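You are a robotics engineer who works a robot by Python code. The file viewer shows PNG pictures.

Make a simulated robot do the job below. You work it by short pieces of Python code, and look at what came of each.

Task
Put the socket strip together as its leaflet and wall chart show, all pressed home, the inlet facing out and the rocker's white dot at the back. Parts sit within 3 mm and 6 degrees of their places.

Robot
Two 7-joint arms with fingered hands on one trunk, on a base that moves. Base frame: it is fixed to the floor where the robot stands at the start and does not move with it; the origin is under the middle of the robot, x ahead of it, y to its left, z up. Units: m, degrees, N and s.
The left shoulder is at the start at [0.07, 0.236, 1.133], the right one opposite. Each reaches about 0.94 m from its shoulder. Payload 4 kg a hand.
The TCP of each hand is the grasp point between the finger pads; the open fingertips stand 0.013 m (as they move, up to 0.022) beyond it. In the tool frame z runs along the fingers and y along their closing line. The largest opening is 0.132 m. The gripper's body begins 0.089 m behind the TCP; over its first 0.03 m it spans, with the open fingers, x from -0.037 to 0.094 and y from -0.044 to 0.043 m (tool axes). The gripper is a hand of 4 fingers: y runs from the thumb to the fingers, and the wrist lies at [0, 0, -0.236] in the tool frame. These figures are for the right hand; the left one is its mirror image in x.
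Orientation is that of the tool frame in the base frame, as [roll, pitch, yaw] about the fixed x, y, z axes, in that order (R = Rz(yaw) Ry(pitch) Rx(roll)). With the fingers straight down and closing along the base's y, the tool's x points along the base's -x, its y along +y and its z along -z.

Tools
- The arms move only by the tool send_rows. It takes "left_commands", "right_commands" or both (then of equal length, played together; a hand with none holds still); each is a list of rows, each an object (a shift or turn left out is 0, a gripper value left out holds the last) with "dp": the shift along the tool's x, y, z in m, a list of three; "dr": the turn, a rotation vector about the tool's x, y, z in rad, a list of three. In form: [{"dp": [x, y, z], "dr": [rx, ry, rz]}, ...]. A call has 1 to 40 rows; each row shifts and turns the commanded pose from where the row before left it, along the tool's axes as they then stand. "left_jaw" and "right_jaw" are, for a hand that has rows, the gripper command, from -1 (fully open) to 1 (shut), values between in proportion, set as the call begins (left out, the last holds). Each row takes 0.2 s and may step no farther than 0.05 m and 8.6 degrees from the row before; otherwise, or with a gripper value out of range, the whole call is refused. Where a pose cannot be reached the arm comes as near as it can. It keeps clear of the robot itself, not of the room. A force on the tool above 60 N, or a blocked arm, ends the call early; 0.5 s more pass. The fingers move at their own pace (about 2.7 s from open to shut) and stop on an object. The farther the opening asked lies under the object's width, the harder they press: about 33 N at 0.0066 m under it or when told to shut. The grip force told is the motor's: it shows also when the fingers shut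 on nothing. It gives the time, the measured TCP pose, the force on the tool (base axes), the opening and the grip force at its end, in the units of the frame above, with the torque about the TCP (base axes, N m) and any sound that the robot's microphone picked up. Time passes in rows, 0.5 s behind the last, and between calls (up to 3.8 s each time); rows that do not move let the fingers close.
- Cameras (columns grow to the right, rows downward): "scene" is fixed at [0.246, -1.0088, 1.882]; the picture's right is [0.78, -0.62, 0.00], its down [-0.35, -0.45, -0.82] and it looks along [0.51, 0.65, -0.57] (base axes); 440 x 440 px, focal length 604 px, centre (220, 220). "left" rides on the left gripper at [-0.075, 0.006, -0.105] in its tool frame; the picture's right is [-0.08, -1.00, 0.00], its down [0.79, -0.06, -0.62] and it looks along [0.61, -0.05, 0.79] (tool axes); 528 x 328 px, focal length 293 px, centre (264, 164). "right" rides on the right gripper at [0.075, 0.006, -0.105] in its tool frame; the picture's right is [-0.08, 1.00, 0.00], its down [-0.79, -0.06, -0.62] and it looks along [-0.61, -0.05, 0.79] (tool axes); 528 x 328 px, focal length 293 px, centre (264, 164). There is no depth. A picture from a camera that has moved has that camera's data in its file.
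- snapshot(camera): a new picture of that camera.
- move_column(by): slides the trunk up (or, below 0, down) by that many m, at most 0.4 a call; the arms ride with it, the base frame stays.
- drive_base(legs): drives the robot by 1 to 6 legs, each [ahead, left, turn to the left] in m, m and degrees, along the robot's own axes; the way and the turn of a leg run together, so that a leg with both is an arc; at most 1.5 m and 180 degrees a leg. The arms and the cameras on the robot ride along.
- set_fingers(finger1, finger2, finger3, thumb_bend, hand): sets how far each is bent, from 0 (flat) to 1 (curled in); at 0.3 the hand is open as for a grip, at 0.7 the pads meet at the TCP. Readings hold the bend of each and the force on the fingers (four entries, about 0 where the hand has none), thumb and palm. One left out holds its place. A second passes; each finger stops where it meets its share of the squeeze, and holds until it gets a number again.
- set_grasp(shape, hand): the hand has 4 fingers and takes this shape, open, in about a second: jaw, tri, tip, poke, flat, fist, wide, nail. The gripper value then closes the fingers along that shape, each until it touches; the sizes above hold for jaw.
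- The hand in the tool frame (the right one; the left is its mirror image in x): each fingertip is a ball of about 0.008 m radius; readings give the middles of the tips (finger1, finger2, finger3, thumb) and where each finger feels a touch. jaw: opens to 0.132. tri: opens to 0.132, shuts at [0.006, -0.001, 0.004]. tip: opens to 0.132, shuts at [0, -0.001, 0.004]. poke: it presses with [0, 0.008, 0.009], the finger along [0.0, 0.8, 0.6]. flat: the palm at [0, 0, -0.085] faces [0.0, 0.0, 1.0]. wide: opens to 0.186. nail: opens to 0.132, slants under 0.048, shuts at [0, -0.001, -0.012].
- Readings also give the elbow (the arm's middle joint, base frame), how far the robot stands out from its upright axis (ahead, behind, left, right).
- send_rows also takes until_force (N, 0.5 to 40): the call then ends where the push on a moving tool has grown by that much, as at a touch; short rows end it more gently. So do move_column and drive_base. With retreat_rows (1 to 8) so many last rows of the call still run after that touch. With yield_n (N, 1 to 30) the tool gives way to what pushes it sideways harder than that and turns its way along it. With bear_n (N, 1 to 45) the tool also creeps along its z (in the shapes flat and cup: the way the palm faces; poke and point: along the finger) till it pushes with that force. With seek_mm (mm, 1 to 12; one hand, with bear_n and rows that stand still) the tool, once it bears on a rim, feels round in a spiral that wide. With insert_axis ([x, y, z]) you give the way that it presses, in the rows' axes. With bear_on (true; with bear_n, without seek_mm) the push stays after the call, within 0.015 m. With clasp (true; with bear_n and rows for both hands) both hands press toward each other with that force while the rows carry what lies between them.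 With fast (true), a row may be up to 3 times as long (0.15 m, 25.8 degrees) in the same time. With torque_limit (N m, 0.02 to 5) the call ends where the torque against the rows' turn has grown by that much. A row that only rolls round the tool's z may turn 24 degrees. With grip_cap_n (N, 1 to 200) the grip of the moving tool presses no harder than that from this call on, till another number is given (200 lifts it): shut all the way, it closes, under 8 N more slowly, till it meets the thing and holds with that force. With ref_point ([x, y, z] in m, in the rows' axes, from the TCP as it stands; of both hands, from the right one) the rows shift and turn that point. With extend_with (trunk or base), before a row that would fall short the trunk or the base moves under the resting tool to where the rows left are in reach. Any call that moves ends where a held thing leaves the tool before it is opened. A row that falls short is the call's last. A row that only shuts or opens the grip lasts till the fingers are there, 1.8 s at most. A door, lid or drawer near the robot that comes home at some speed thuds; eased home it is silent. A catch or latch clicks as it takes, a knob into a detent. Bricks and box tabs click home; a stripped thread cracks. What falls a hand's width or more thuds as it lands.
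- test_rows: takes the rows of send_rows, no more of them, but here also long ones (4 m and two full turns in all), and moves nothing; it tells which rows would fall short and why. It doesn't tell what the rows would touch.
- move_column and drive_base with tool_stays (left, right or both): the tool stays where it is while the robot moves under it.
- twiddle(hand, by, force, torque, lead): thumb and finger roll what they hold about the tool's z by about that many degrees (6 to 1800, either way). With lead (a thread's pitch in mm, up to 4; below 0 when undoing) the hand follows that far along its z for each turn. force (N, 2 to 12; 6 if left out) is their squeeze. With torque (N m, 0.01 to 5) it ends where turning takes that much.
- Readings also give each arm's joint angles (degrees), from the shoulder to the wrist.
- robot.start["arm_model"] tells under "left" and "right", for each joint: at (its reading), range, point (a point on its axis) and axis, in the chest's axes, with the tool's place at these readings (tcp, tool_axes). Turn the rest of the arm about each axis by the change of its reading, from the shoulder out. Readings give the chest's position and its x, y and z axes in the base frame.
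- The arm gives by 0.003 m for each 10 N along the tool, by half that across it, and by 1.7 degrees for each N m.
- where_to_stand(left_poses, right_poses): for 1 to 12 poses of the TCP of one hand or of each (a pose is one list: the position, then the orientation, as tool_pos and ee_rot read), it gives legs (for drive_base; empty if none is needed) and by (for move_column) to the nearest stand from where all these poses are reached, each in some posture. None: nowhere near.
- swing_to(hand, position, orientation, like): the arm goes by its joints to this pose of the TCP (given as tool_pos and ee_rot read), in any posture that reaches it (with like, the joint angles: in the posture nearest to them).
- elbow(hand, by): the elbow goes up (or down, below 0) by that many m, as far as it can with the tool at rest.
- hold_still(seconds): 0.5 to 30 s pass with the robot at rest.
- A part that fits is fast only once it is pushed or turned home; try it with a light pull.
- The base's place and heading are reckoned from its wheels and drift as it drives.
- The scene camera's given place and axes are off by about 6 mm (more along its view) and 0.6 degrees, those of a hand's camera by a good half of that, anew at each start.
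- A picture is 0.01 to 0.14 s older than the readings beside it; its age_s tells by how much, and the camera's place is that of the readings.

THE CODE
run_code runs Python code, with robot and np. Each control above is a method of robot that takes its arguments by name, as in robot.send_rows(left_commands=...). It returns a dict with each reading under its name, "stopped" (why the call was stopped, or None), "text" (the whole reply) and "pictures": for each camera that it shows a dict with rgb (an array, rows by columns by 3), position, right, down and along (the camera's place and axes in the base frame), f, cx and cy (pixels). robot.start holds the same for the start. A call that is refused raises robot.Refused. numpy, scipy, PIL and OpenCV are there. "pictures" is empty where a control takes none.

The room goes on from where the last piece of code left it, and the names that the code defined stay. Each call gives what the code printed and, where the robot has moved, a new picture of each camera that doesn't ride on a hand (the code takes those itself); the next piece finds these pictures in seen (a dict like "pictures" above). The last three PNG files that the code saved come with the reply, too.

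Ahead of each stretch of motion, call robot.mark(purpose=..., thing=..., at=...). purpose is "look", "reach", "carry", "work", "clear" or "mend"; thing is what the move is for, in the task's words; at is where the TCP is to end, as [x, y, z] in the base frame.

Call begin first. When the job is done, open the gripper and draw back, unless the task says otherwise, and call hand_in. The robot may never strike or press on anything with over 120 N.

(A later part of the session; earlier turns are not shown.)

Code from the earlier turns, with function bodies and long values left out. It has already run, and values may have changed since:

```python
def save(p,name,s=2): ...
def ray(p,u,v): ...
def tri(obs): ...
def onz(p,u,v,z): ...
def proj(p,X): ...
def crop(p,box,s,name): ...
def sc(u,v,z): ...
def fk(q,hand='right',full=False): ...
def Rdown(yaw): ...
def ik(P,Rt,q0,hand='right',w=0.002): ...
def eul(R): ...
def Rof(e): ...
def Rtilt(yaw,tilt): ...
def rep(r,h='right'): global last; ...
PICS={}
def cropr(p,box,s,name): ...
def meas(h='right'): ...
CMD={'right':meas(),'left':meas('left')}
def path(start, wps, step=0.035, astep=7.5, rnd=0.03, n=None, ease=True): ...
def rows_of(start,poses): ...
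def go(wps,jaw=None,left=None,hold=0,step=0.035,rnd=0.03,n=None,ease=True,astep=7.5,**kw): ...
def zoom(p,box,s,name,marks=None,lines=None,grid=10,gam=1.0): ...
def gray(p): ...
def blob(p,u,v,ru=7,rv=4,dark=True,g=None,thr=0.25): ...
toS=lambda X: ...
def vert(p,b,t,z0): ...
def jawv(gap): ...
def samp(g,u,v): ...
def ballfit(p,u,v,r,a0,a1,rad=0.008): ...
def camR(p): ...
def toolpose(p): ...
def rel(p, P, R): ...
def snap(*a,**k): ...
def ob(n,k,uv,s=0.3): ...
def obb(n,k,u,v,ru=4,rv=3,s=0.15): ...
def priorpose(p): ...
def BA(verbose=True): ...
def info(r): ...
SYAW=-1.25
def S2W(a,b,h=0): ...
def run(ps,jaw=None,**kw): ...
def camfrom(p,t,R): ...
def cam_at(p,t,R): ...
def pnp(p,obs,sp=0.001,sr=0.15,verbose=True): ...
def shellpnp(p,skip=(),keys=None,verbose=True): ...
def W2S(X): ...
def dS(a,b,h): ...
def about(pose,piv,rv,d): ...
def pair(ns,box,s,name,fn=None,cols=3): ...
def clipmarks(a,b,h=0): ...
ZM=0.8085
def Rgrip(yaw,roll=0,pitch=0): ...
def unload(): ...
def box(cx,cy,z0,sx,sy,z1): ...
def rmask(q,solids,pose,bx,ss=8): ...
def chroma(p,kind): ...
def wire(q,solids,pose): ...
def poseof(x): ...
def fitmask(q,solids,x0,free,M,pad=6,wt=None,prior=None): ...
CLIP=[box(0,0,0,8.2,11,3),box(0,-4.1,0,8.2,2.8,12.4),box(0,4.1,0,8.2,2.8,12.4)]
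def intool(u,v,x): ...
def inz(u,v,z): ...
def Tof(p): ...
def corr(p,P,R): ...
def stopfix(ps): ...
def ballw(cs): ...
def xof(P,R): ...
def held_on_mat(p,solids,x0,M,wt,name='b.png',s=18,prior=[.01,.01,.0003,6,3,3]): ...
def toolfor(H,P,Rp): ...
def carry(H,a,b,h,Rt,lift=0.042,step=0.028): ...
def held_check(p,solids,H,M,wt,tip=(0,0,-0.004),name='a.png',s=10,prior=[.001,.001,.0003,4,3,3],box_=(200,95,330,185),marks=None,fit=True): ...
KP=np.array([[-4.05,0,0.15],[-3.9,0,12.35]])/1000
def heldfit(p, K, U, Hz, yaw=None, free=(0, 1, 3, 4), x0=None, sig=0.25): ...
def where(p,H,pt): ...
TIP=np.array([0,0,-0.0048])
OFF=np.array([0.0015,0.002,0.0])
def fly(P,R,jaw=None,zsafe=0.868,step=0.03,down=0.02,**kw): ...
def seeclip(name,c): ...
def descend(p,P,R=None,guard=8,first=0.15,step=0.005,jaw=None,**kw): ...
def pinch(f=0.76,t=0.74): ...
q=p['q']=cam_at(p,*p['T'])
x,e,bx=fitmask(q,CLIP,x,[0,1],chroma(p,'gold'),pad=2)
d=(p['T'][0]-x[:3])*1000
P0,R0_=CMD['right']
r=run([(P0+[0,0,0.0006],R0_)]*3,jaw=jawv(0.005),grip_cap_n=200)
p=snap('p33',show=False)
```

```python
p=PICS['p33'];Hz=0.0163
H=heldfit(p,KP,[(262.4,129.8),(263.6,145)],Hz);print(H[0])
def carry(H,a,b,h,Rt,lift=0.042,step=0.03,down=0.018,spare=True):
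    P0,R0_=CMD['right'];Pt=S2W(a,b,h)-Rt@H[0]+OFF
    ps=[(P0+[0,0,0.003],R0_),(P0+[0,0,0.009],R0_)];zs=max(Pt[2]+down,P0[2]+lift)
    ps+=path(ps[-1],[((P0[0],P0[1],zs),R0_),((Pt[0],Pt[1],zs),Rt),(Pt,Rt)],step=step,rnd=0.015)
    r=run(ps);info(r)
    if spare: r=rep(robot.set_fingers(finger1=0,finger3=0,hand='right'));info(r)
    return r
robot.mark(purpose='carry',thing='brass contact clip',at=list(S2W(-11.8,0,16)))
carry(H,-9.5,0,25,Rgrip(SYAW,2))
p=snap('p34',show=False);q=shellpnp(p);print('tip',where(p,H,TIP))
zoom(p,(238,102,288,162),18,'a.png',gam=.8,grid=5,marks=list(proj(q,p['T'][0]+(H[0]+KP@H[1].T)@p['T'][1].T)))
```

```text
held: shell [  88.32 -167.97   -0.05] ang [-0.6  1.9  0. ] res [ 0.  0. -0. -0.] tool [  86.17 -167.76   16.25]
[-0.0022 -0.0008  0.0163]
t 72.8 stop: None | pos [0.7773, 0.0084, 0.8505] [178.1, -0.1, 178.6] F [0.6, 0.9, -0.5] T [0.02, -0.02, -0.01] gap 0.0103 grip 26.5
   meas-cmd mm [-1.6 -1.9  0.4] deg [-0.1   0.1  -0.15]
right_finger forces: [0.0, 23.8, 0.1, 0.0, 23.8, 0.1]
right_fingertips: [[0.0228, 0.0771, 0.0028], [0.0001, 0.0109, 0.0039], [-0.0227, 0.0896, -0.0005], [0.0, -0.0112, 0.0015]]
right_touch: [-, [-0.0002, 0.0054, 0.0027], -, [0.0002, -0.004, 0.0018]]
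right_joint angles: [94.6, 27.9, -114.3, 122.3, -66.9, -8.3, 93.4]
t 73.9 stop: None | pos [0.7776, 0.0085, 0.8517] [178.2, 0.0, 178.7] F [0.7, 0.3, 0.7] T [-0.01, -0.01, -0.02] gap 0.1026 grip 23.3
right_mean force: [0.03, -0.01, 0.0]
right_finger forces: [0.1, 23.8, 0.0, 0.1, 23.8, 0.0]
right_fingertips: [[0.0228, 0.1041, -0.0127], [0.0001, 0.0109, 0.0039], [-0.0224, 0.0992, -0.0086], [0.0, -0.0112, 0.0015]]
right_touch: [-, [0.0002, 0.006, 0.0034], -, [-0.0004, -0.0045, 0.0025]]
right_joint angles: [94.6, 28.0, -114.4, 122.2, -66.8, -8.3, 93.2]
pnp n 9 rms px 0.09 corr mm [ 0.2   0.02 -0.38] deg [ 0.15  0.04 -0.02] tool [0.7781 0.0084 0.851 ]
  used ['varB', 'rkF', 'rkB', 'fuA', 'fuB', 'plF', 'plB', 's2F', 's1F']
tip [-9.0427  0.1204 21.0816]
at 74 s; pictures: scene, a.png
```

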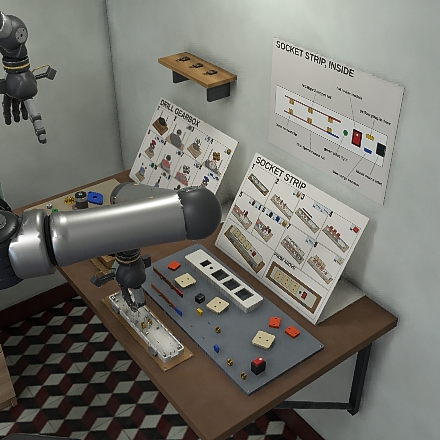

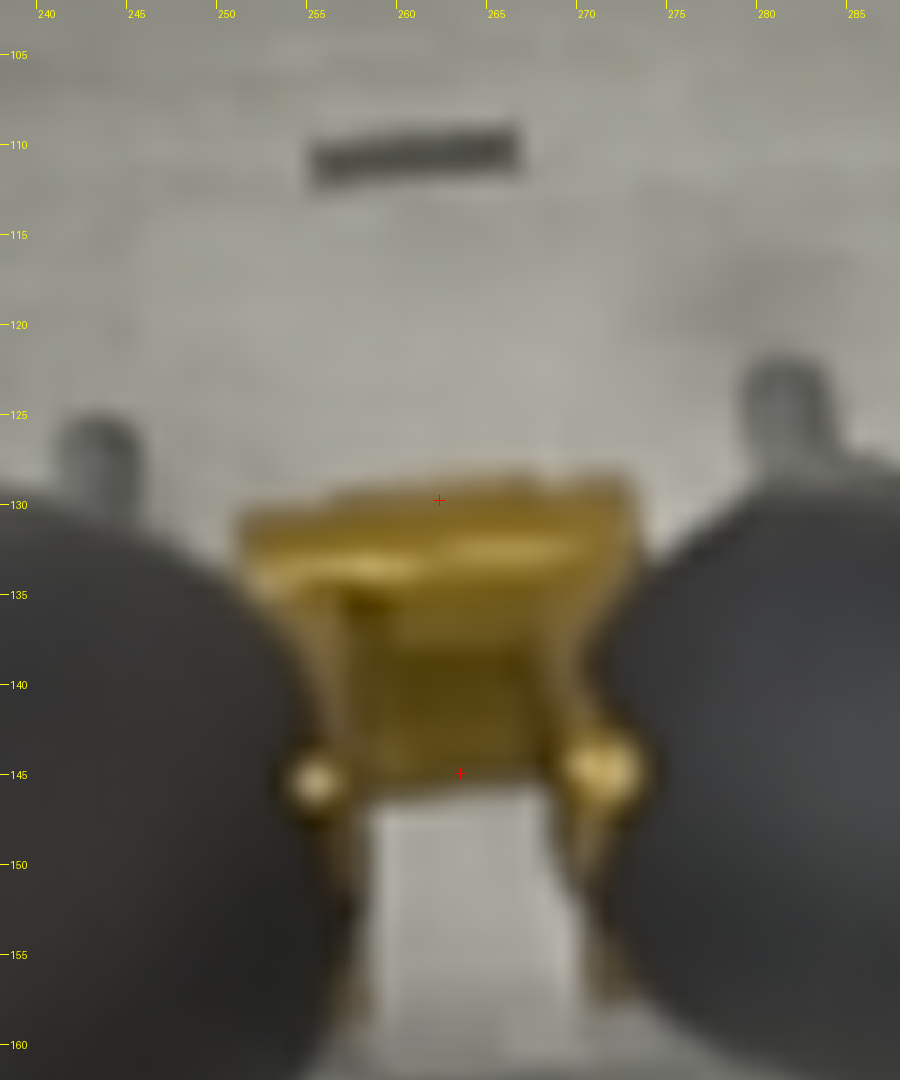

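```python
H=heldfit(PICS['p34'],KP,[(262.1,129.3),(263.5,145.1)],Hz)
def lower(p,H,pt,target,bias=(0,0),guard=5,dR=None):
    d=np.array(target,float)-where(p,H,pt);d[:2]+=bias;P0,R0_=CMD['right'];print('shift',d.round(2))
    n=max(2,int(np.ceil(abs(d[2])/4.5)));ks=[0.1]+list(0.1+0.9*(1-(1-np.arange(1,n+1)/n)**1.5))+[1]
    piv=P0+R0_@(H[0]+H[1]@np.array(pt));rv=np.zeros(3) if dR is None else np.array(dR,float)
    ps=[about((P0,R0_),piv,rv,dS(d[0],d[1],d[2]*k)) for k in ks]
    r=run(ps,until_force=guard);info(r)
    if r['stopped']: stopfix(ps)
    return r
def look(name,H,K,pt,box_=(238,108,288,162),s=18,extra=None,**kw):
    p=snap(name,show=False);q=shellpnp(p,**kw);print('point',where(p,H,pt).round(2),'tool',W2S(p['T'][0]).round(2),(eul(p['T'][1]@np.diag([-1.,1,-1]))-[0,0,SYAW]).round(2))
    zoom(p,box_,s,'a.png',gam=.8,grid=5,marks=list(proj(q,p['T'][0]+(H[0]+K@H[1].T)@p['T'][1].T))+(extra(q) if extra else []));return p
lower(PICS['p34'],H,TIP,(-9.5,0,1.5),bias=(-0.1,0.4))
p=look('p35',H,KP,TIP)
```

```text
held: shell [-9.24  0.04 25.88] ang [-0.9  3.4  0. ] res [ 0.  0. -0. -0.] tool [-11.06   0.37  42.18]
shift [ -0.07   0.43 -19.59]
t 75.5 stop: None | pos [0.7768, 0.0103, 0.8311] [178.2, 0.1, 178.7] F [-1.2, 0.4, 0.6] T [0.03, -0.03, 0.0] gap 0.1026 grip 24.0
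   meas-cmd mm [-2.1 -0.4  0.6] deg [-0.2  -0.1  -0.05]
right_finger forces: [0.0, 23.9, 0.0, 0.1, 24.9, 0.0]
right_fingertips: [[0.0228, 0.1041, -0.0127], [0.0001, 0.0109, 0.0039], [-0.0233, 0.0999, -0.0096], [0.0, -0.0112, 0.0015]]
right_touch: [-, [0.0002, 0.0071, 0.0027], -, [-0.0002, -0.0058, 0.0019]]
right_joint angles: [92.3, 27.4, -115.4, 120.5, -65.7, -10.4, 91.9]
pnp n 6 rms px 0.09 corr mm [ 0.51 -1.35  0.31] deg [ 0.06  0.04 -0.03] tool [0.7774 0.009  0.832 ]
  used ['rkF', 'rkB', 'fuB', 'plF', 'plB', 's1F']
point [-10.15   0.52   2.13] tool [-11.69   0.95  23.22] [ 1.97  0.01 -0.08]
at 76 s; pictures: scene, a.png
```

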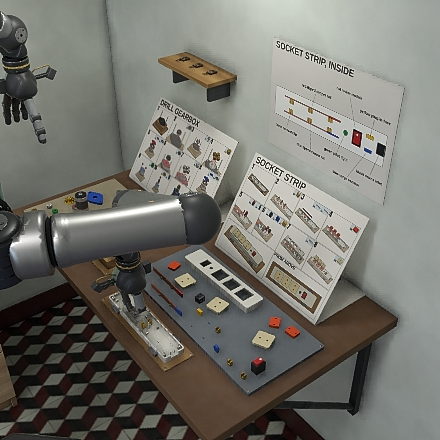

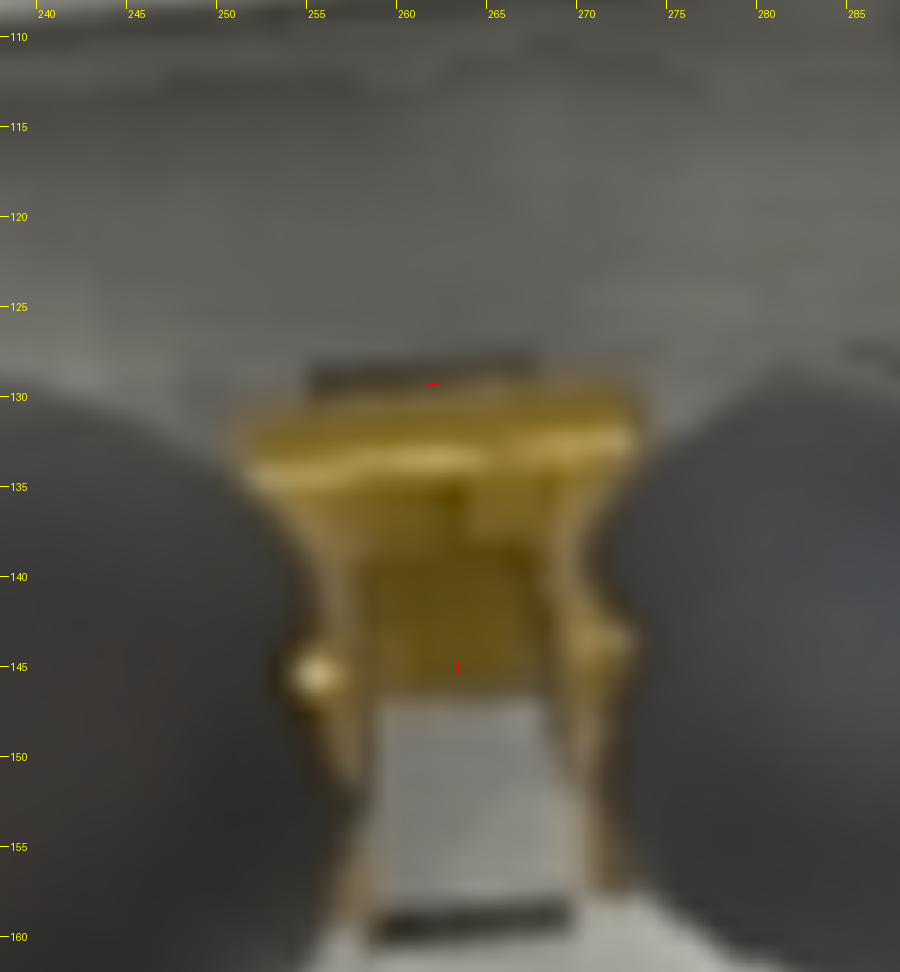

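```python
H=heldfit(PICS['p35'],KP,[(262.2,130.0),(263.5,144.6)],Hz);print(where(PICS['p35'],H,TIP))
def seat(p,H,pt,target,bias=(0,0),depth=3.0,guard=3):
    w=where(p,H,pt);d=np.array(target[:2],float)-w[:2]+bias;P0,R0_=CMD['right'];print('shift',d.round(2))
    hs=[0]+list(np.arange(0.6,w[2]-(target[2] if len(target)>2 else 0)+depth,1.0))
    ps=[(P0+dS(d[0],d[1],-h),R0_) for h in hs]
    r=run(ps,until_force=guard);info(r)
    if r['stopped']: stopfix(ps)
    return r
def press(F,n=6,d=(0,0),**kw):
    P0,R0_=CMD['right'];ps=[(P0+dS(d[0],d[1],0),R0_)]*n
    r=run(ps,bear_n=F,**kw);info(r);stopfix(ps);unload();return r
robot.mark(purpose='work',thing='brass contact clip',at=list(S2W(-11.7,0.4,16.5)))
seat(PICS['p35'],H,TIP,(-9.5,0),bias=(0,-0.15))
p=look('p36',H,KP,TIP,extra=lambda q:[proj(q,S2W(-9.5+i*.7,j*3.15)) for i in(-1,1) for j in(-1,1)])
```

```text
held: shell [-9.36  0.62  6.92] ang [-1.   0.4  0. ] res [ 0.  0. -0. -0.] tool [-11.69   0.95  23.22]
[-9.3917  0.5391  2.1198]
shift [-0.11 -0.69]
t 77.3 stop: stopped in row 6 (right hand): the force on the tool changed by as much as was asked; the commanded pose now lies on the row's line, as far along as the tool got | pos [0.7772, 0.0082, 0.831] [178.2, 0.0, 178.7] F [-0.4, 0.9, 0.4] T [0.02, 0.0, -0.04] gap 0.1026 grip 24.2
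   meas-cmd mm [-1.5 -1.8  5.1] deg [-0.2   0.   -0.05]
right_finger forces: [0.0, 24.3, 0.0, 0.0, 24.7, 0.1]
right_fingertips: [[0.0228, 0.1041, -0.0127], [0.0001, 0.0109, 0.0039], [-0.0233, 0.0999, -0.0096], [0.0, -0.0112, 0.0015]]
right_touch: [-, [0.0003, 0.0071, 0.0027], -, [-0.0002, -0.0045, 0.0021]]
right_joint angles: [92.0, 27.6, -115.5, 120.3, -65.5, -10.7, 91.5]
stopped in row 6 (right hand): the force on the tool changed by as much as was asked; the commanded pose now lies on the row's line, as far along as the tool got
pnp n 6 rms px 0.07 corr mm [ 0.25 -0.17 -1.46] deg [ 0.14 -0.01 -0.04] tool [0.7777 0.0081 0.8296]
  used ['rkF', 'rkB', 'fuB', 'plF', 'plB', 's1F']
point [-9.16 -0.34 -0.27] tool [-11.45   0.05  20.83] [ 2.02  0.03 -0.04]
at 77 s; pictures: scene, a.png
```

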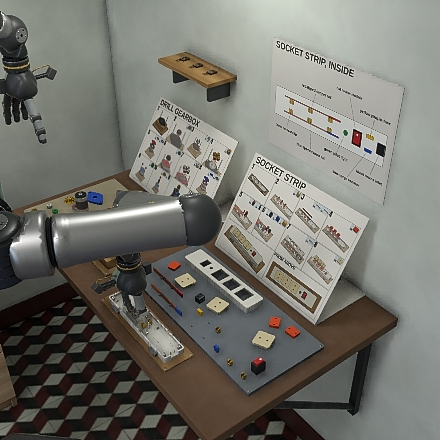

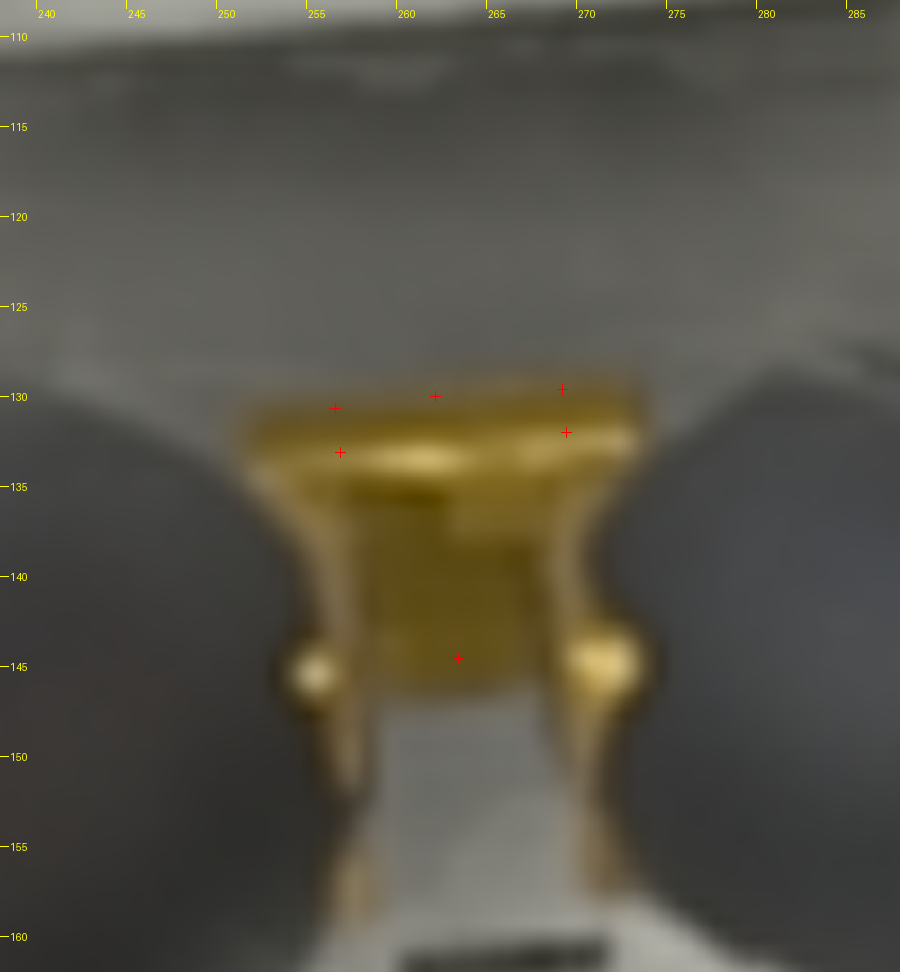

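```python
r=press(14,n=7,d=(-0.2,0))
p=look('p37',H,KP,TIP,extra=clipmarks(-9.5,0))
```

```text
t 79.0 stop: None | pos [0.7777, 0.0092, 0.8256] [178.1, 0.0, 178.8] F [-1.5, 0.1, 13.3] T [-0.11, 0.02, 0.02] gap 0.1022 grip 31.8
   meas-cmd mm [-0.8 -0.8 -5.4] deg [-0.1   0.    0.05]
right_mean force: [-1.61, -0.53, 11.4]
right_finger forces: [0.1, 27.4, 0.0, 0.1, 35.8, 0.0]
right_fingertips: [[0.0228, 0.1041, -0.0127], [-0.0004, 0.0114, 0.0028], [-0.0228, 0.1006, -0.0113], [0.0002, -0.0094, 0.0026]]
right_touch: [-, [0.0001, 0.0064, 0.0032], -, [0.0004, -0.0061, 0.0048]]
right_joint angles: [91.3, 27.4, -115.7, 119.6, -65.3, -11.2, 91.0]
heard: snap
pnp n 7 rms px 0.07 corr mm [-0.81 -0.53 -0.36] deg [ 0.03 -0.   -0.07] tool [0.7776 0.0082 0.8254]
  used ['rkF', 'rkB', 'fuB', 'plF', 'plB', 's2B', 's1F']
point [-9.2  -0.3  -4.52] tool [-11.52   0.13  16.58] [ 1.92 -0.05 -0.08]
at 79 s; pictures: scene, a.png
```

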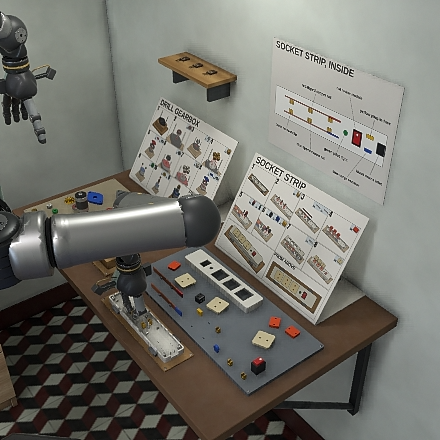

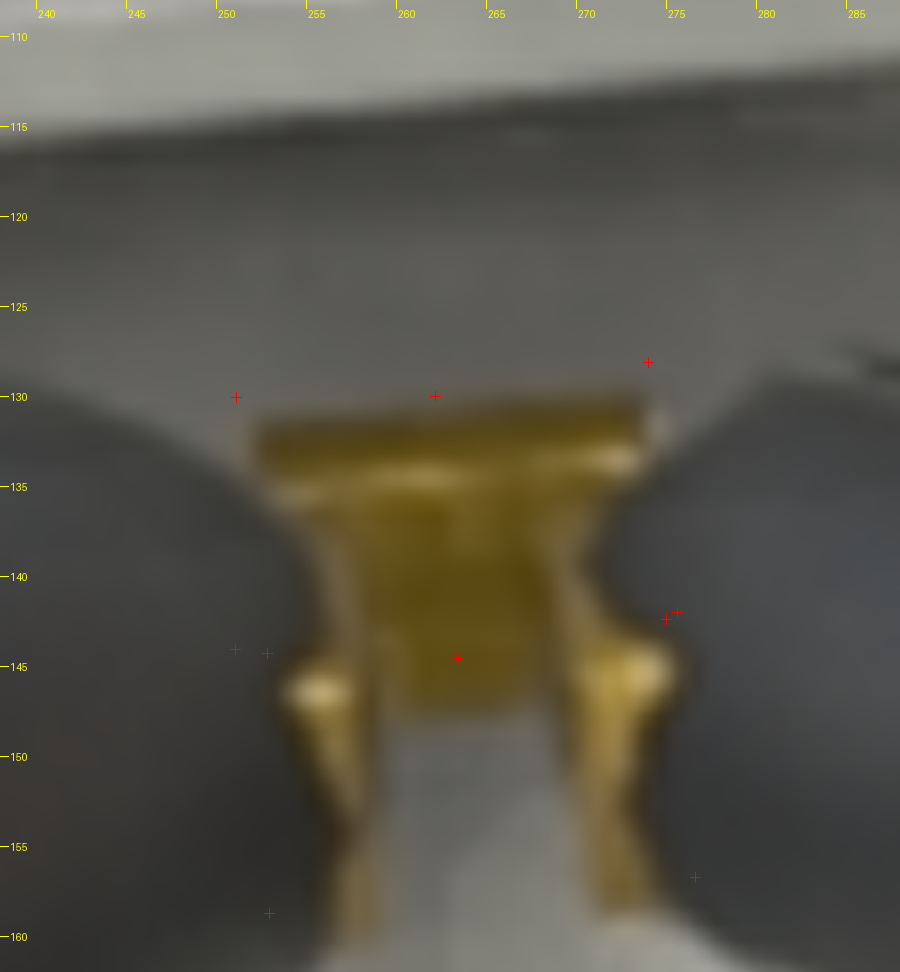

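```python
def release_fly(P,R,gap=0.018,zsafe=0.868,step=0.03,down=0.02,wait=2,up=(3,9),thing='brass contact clip',gap2=None):
    P0,R0_=CMD['right'];z=meas()[0][2]-0.0005
    robot.mark(purpose='clear',thing=thing,at=[P0[0],P0[1],z+up[-1]/1000])
    ps=[(np.array([P0[0],P0[1],z]),R0_)]*wait+[(np.array([P0[0],P0[1],z+h/1000]),R0_) for h in up]
    P=np.array(P)+OFF;zs=max(zsafe,P[2]+down)
    ps+=path(ps[-1],[((P0[0],P0[1],zs),R0_),((P[0],P[1],zs),R),(P,R)],step=step,rnd=0.014);ps+=[ps[-1]]
    return ps
def go_next(P,R,thing,nthing,gap=0.018,**kw):
    ps=release_fly(P,R,gap=gap,thing=thing,**kw)
    robot.mark(purpose='reach',thing=nthing,at=[float(v) for v in P])
    r=run(ps,jaw=jawv(gap));info(r);return r
OFF=np.array([0.002,0.0018,-0.0007])
go_next([0.9137,-0.1667+0.0013,0.843],Rgrip(-1.3,2),'brass contact clip','brass contact clip')
x=seeclip('p38',(0.9137,-0.1667))
```

```text
t 82.6 stop: None | pos [0.9119, -0.1655, 0.8398] [178.0, -0.1, 178.8] F [0.2, -0.4, 1.1] T [-0.01, -0.01, 0.04] gap 0.0182 grip 0.0
   meas-cmd mm [-3.8 -1.9 -2.5] deg [0.  0.1 0.1]
right_finger forces: [0.0, 0.1, 0.0, 0.0, 0.0, 0.0]
right_fingertips: [[0.0229, 0.1023, -0.0122], [-0.0003, 0.0167, 0.005], [-0.023, 0.1014, -0.0117], [-0.0001, -0.018, 0.0022]]
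right_joint angles: [96.3, 45.1, -118.9, 97.6, -63.5, 2.4, 53.3]
clip [ 0.9124 -0.1672  0.8085  0.      0.     -2.0635] 0.1 tool-clip mm [ 0.0567  2.3205 31.3222]
at 83 s; pictures: scene, p38.png, a.png
```

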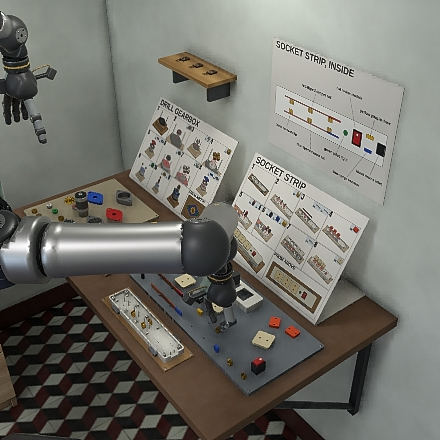

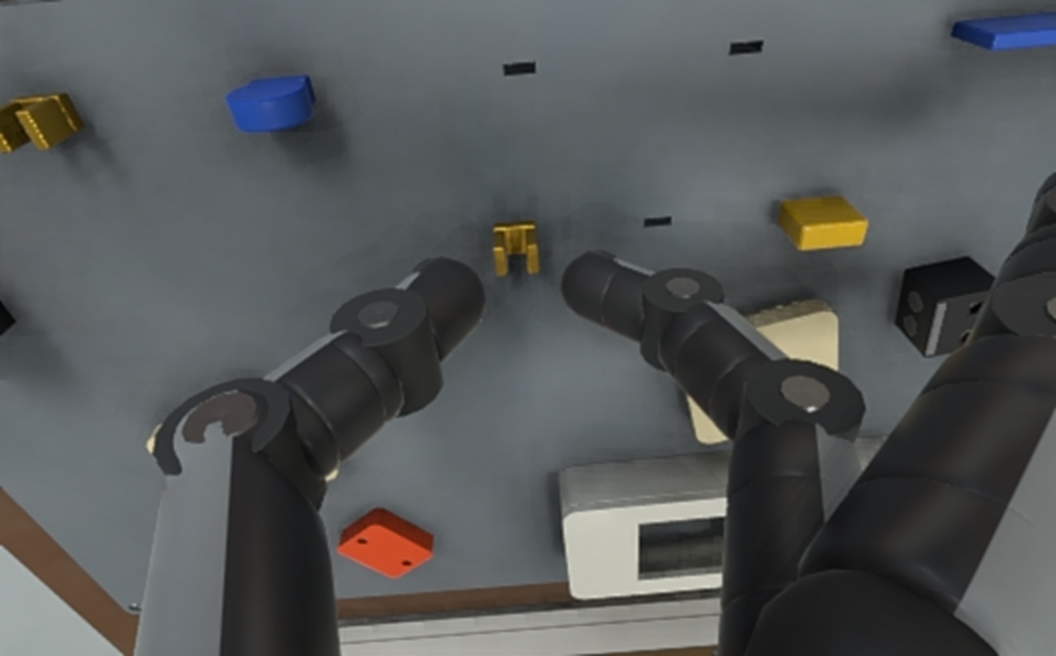

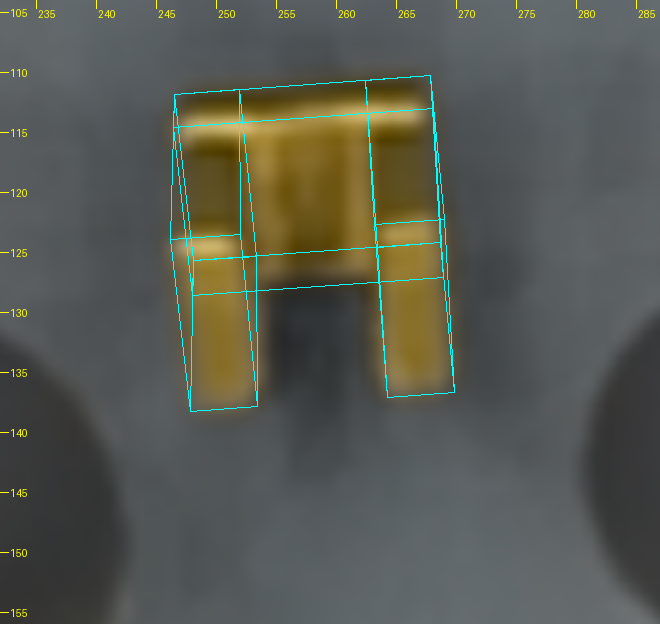

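```python
def close(gap,d=(0,0,0),n=3,**kw):
    P0,R0_=CMD['right'];r=run([(P0+np.array(d)/1000,R0_)]*n,jaw=jawv(gap),**kw);info(r);print(r['right_bend']);return r
def grabclip(pn,x,offx,n1,n2):
    descend(PICS[pn],[x[0]+offx/1000-0.0002,x[1]+0.002,0.8254])
    p=snap(n1,show=False);p['T']=priorpose(p);q=p['q']=cam_at(p,*p['T'])
    x,e,bx=fitmask(q,CLIP,x,[0,1],chroma(p,'gold'),pad=2);d=(p['T'][0]-x[:3])*1000;print('tool-clip mm',d)
    Fz=last['right_contact_force'][2];dz=-0.8 if Fz<1 else (0 if Fz<3.5 else 0.5)
    if abs(d[0]-offx)<1.5 and abs(d[1]-1.3)<2:
        close(0.004,(0.7*(offx-d[0]) if abs(offx-d[0])>.5 else 0,0.7*(1.2-d[1]) if abs(1.2-d[1])>.6 else 0,dz))
        p=snap(n2,show=False);p['T']=priorpose(p);p['q']=cam_at(p,*p['T']);pair([n1,n2],(235,112,285,165),16,'a.png');print('height over mat',p['T'][0][2]-ZM)
grabclip('p38',x,0.0,'p39','p40')
```

```text
t 83.8 stop: None | pos [0.914, -0.1654, 0.8264] [178.0, -0.1, 178.8] F [0.4, 0.9, 0.4] T [0.01, 0.02, -0.01] gap 0.0182 grip 0.0
   meas-cmd mm [-1.4 -1.5 -1.5] deg [0.  0.1 0.1]
right_finger forces: [0.0, 0.1, 0.0, 0.1, 0.1, 0.0]
right_fingertips: [[0.0229, 0.1023, -0.0122], [-0.0003, 0.0167, 0.005], [-0.023, 0.1014, -0.0117], [-0.0001, -0.018, 0.0022]]
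right_joint angles: [94.6, 44.6, -119.2, 96.4, -62.2, 1.6, 52.7]
tool-clip mm [ 0.0319  2.025  18.0379]
t 84.9 stop: None | pos [0.9137, -0.167, 0.8264] [178.0, 0.0, 178.8] F [-0.1, 0.5, -0.5] T [0.01, 0.03, 0.01] gap 0.0103 grip 31.2
   meas-cmd mm [-1.7 -2.5 -0.7] deg [ 0.  -0.   0.1]
right_mean force: [0.11, -0.02, 0.27]
right_finger forces: [0.1, 25.8, 0.0, 0.0, 25.5, 0.0]
right_fingertips: [[0.0237, 0.0976, -0.008], [-0.0001, 0.0106, 0.0035], [-0.0231, 0.097, -0.0068], [0.0001, -0.0104, 0.0024]]
right_touch: [-, [-0.0006, 0.006, 0.0025], -, [0.0002, -0.0042, 0.002]]
right_joint angles: [94.7, 44.8, -119.2, 96.4, -62.2, 1.7, 52.6]
[0.07, 0.69, 0.07, 0.68]
height over mat 0.018141390718120487
at 85 s; pictures: scene, a.png
```

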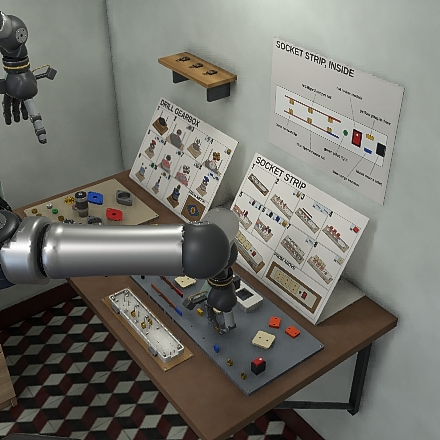

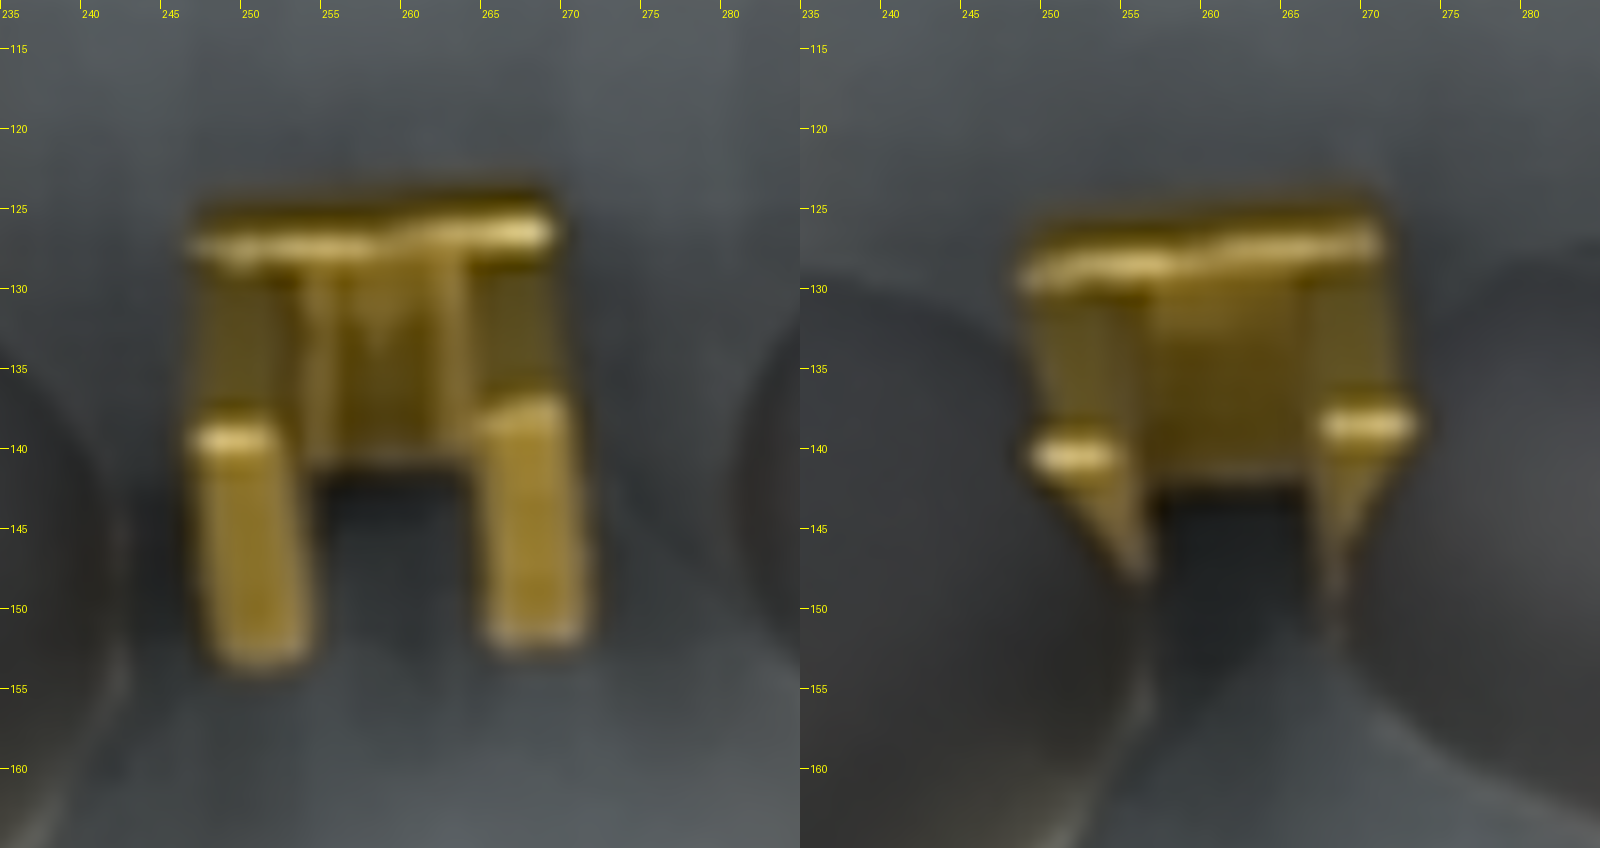

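```python
robot.mark(purpose='carry',thing='brass contact clip',at=list(S2W(9.5,0.5,17.5)))
P0,R0_=CMD['right'];r=run([(P0+[0,0,0.0025],R0_),(P0+[0,0,0.004],R0_)]);info(r)
p=snap('p41',show=False);p['T']=priorpose(p);p['q']=cam_at(p,*p['T']);pair(['p40','p41'],(235,112,285,165),16,'a.png');print(p['T'][0])
```

```text
t 85.8 stop: None | pos [0.9136, -0.1663, 0.8303] [178.0, -0.1, 178.8] F [-0.1, 0.3, -0.6] T [0.0, 0.01, -0.03] gap 0.0103 grip 32.2
   meas-cmd mm [-1.8 -1.8 -0.8] deg [0.  0.1 0.1]
right_finger forces: [0.0, 29.0, 0.1, 0.0, 29.0, 0.1]
right_fingertips: [[0.0233, 0.085, 0.0009], [-0.0001, 0.0106, 0.0035], [-0.0226, 0.0811, 0.0017], [0.0001, -0.0104, 0.0024]]
right_touch: [-, [0.0, 0.0057, 0.0028], -, [0.0004, -0.0038, 0.002]]
right_joint angles: [95.1, 44.9, -119.0, 96.6, -62.7, 1.9, 52.6]
[ 0.9141 -0.1663  0.8306]
at 86 s; pictures: scene, a.png
```

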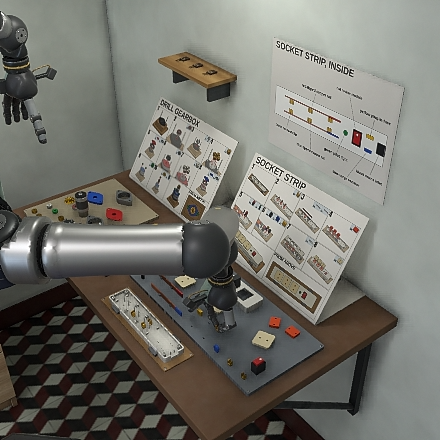

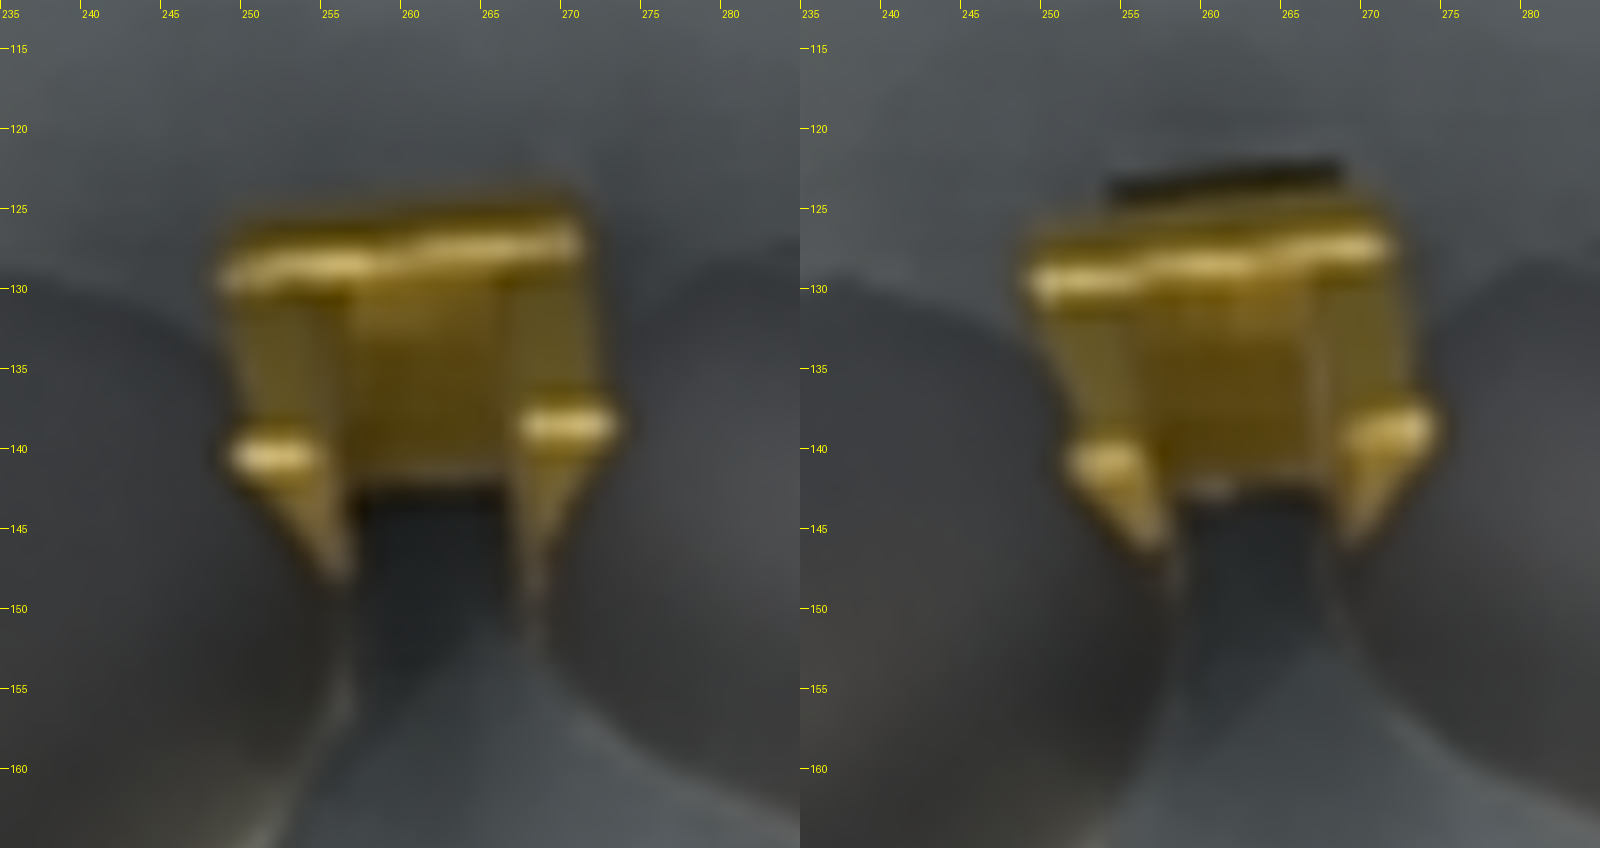

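```python
Hz=0.0178
H=heldfit(PICS['p41'],KP,[(260.6,125.2),(263,139.9)],Hz);print(H[0])
OFF=np.array([0.0018,0.0018,0.001])
carry(H,9.5,0,25,Rgrip(SYAW,2),lift=0.036)
p=look('p42',H,KP,TIP,box_=(238,100,288,155))
```

```text
held: shell [ 129.21 -172.23    3.97] ang [-3.3  1.8  0. ] res [ 0.  0. -0. -0.] tool [ 128.78 -171.35   21.77]
[-0.0004 -0.0015  0.0178]
t 88.8 stop: None | pos [0.7973, 0.0093, 0.8512] [178.0, -0.1, 178.8] F [0.6, 0.5, 0.5] T [-0.01, 0.01, 0.03] gap 0.0103 grip 32.7
   meas-cmd mm [-2.7 -1.  -1.4] deg [0.   0.1  0.05]
right_finger forces: [0.0, 28.8, 0.0, 0.1, 28.8, 0.0]
right_fingertips: [[0.0233, 0.0894, -0.0014], [-0.0001, 0.0106, 0.0035], [-0.0227, 0.0769, 0.0042], [0.0001, -0.0104, 0.0024]]
right_touch: [-, [0.0002, 0.0064, 0.003], -, [0.0004, -0.0036, 0.0021]]
right_joint angles: [94.3, 28.1, -113.1, 118.6, -67.6, -6.6, 90.0]
t 89.8 stop: None | pos [0.7974, 0.0092, 0.8511] [178.0, -0.1, 178.8] F [-0.9, -0.4, -0.3] T [-0.01, 0.0, 0.02] gap 0.0992 grip 29.0
right_mean force: [-0.27, -0.1, 0.1]
right_finger forces: [0.0, 29.0, 0.0, 0.0, 29.1, 0.0]
right_fingertips: [[0.0234, 0.1015, -0.01], [-0.0001, 0.0106, 0.0035], [-0.0229, 0.1035, -0.0134], [0.0001, -0.0104, 0.0024]]
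right_touch: [-, [-0.0006, 0.0064, 0.003], -, [-0.0001, -0.0041, 0.0021]]
right_joint angles: [94.3, 28.1, -113.1, 118.6, -67.5, -6.7, 90.0]
pnp n 8 rms px 0.09 corr mm [ 0.07 -0.26  0.16] deg [0.05 0.01 0.01] tool [0.7986 0.0087 0.8515]
  used ['rkF', 'rkB', 'fuB', 'plF', 'plB', 's2B', 's1F', 's1B']
point [ 9.74 -0.04 20.15] tool [ 9.45  1.11 42.74] [2.06 0.02 0.01]
at 90 s; pictures: scene, a.png
```

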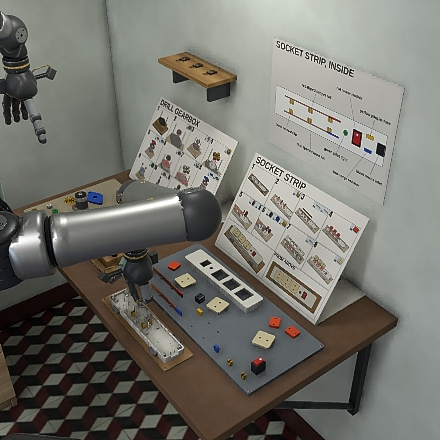

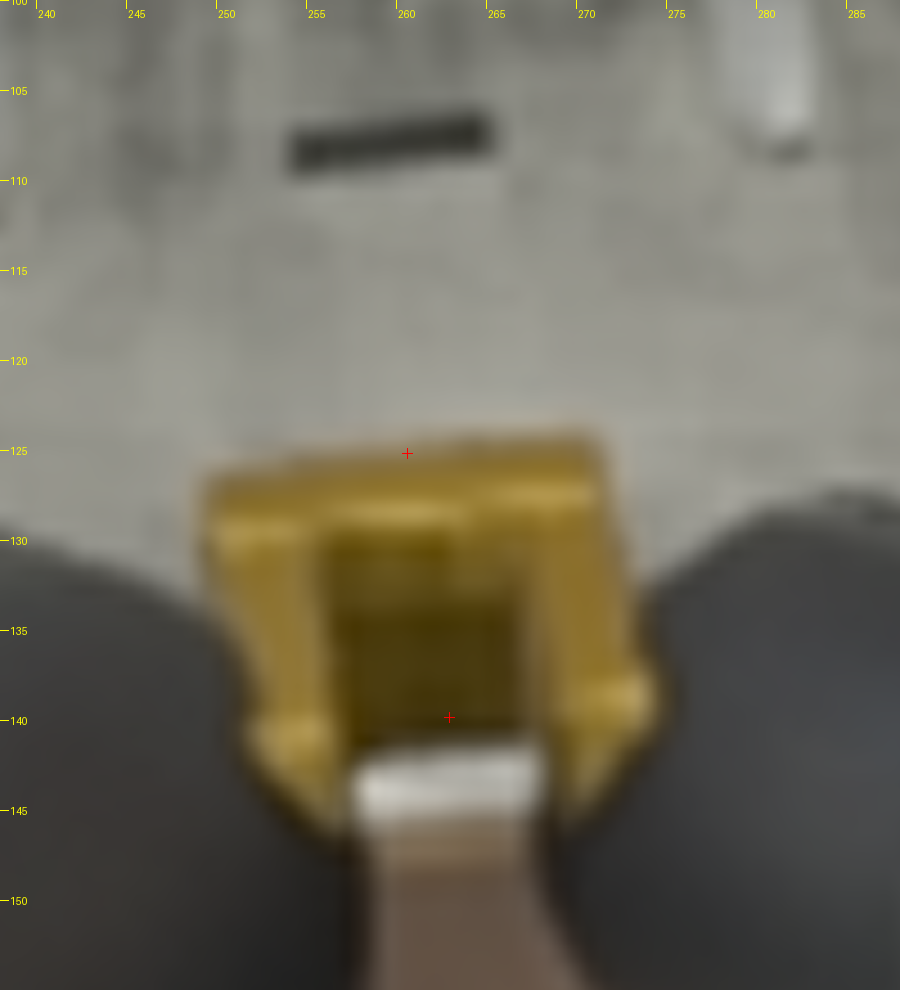

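```python
H=heldfit(PICS['p42'],KP,[(260.3,125.1),(263,139.9)],Hz)
lower(PICS['p42'],H,TIP,(9.5,0,1.3),dR=(2.5,0,0))
p=look('p43',H,KP,TIP,box_=(238,105,288,158))
```

```text
held: shell [ 9.81  0.1  24.94] ang [-3.9  2.1  0. ] res [ 0.  0. -0. -0.] tool [ 9.45  1.11 42.74]
shift [ -0.13   0.23 -18.86]
t 91.4 stop: None | pos [0.7978, 0.008, 0.8335] [175.8, -0.1, 178.7] F [-0.4, -0.1, 0.0] T [0.0, -0.01, -0.01] gap 0.1032 grip 29.2
   meas-cmd mm [-2.  -1.5 -0.3] deg [-0.3   0.11 -0.05]
right_finger forces: [0.0, 29.0, 0.0, 0.1, 29.1, 0.1]
right_fingertips: [[0.0228, 0.1042, -0.0148], [-0.0001, 0.0106, 0.0035], [-0.0229, 0.1035, -0.0134], [0.0001, -0.0104, 0.0024]]
right_touch: [-, [-0.0008, 0.0066, 0.003], -, [0.0005, -0.0032, 0.002]]
right_joint angles: [91.6, 30.1, -113.9, 117.7, -64.5, -9.0, 86.6]
pnp n 4 rms px 0.05 corr mm [ 1.   -0.78 -0.78] deg [ 0.07 -0.    0.  ] tool [0.7989 0.0073 0.8325]
  used ['rkB', 'plF', 'plB', 's1F']
point [ 9.96 -0.73  1.11] tool [ 9.8  -0.25 23.73] [ 4.21  0.06 -0.02]
at 91 s; pictures: scene, a.png
```

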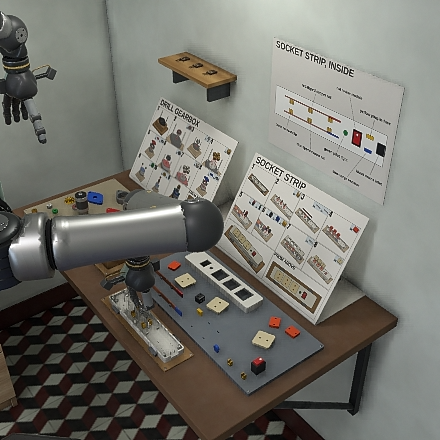

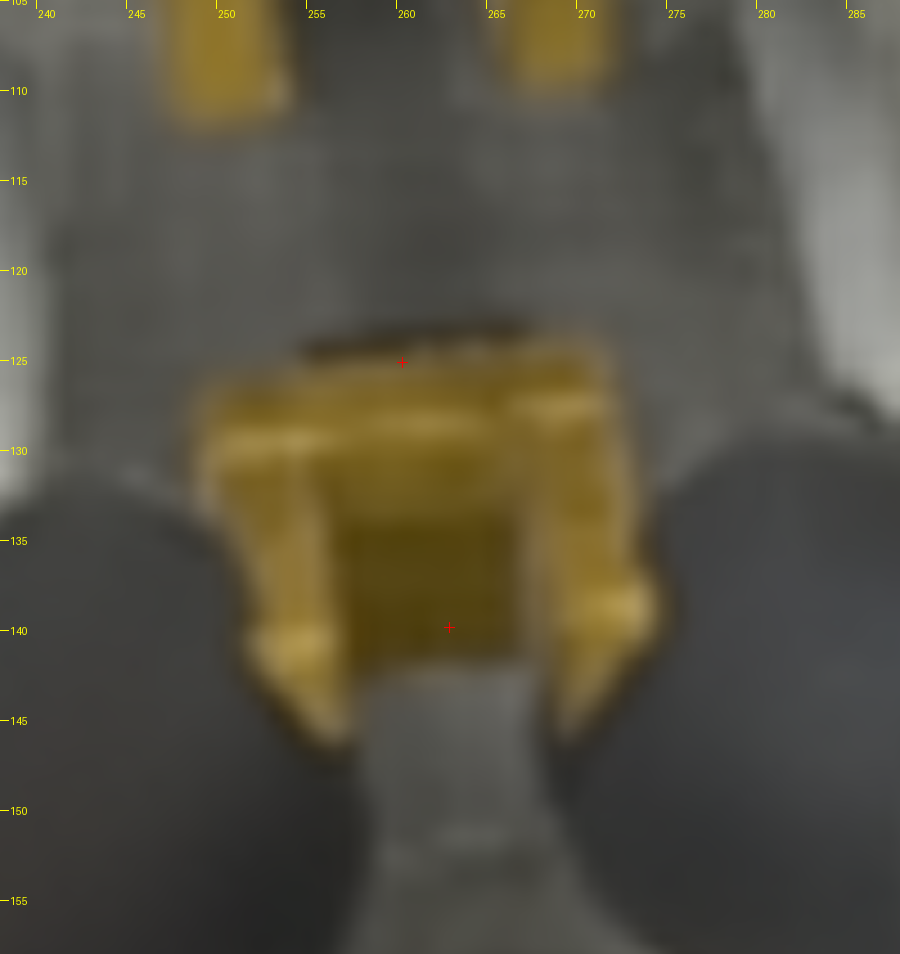

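```python
def slotm(a,b): return lambda q:[proj(q,S2W(a+i*.7,b+j*3.15)) for i in(-1,1) for j in(-1,1)]
def seat_press(pn,a,b,n1,n2,bias=(0,-0.1),F=14):
    robot.mark(purpose='work',thing='brass contact clip',at=list(S2W(a,b+1,16.5)))
    seat(PICS[pn],H,TIP,(a,b),bias=bias)
    p=look(n1,H,KP,TIP,extra=slotm(a,b));w=where(p,H,TIP)
    if abs(w[0]-a)<0.55 and abs(w[1]-b)<0.55:
        press(F,n=7,d=(0.7*(a-w[0]),0.7*(b-w[1])-0.2));look(n2,H,KP,TIP,extra=clipmarks(a,b))
seat_press('p43',9.5,0,'p44','p45')
```

```text
shift [-0.46  0.63]
t 93.3 stop: stopped in row 5 (right hand): the force on the tool changed by as much as was asked; the commanded pose now lies on the row's line, as far along as the tool got | pos [0.7981, 0.0092, 0.8315] [175.8, -0.1, 178.7] F [0.4, -1.0, 0.8] T [0.02, 0.02, 0.04] gap 0.1032 grip 28.7
   meas-cmd mm [-1.3 -1.   1.3] deg [-0.3   0.11 -0.05]
right_finger forces: [0.1, 29.1, 0.1, 0.0, 29.2, 0.1]
right_fingertips: [[0.0228, 0.1042, -0.0148], [-0.0001, 0.0106, 0.0035], [-0.0229, 0.1035, -0.0134], [0.0001, -0.0104, 0.0024]]
right_touch: [-, [-0.0001, 0.0059, 0.0035], -, [0.0, -0.0041, 0.0023]]
right_joint angles: [91.3, 29.8, -113.9, 117.4, -64.4, -9.2, 86.5]
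stopped in row 5 (right hand): the force on the tool changed by as much as was asked; the commanded pose now lies on the row's line, as far along as the tool got
pnp n 5 rms px 0.03 corr mm [ 0.6  -0.65 -0.95] deg [-0.01 -0.01 -0.05] tool [0.7991 0.0085 0.8306]
  used ['rkB', 'plF', 'plB', 's1F', 's1B']
point [10.1   0.43 -0.83] tool [ 9.94  0.95 21.79] [ 4.12  0.07 -0.07]
at 93 s; pictures: scene, a.png
```

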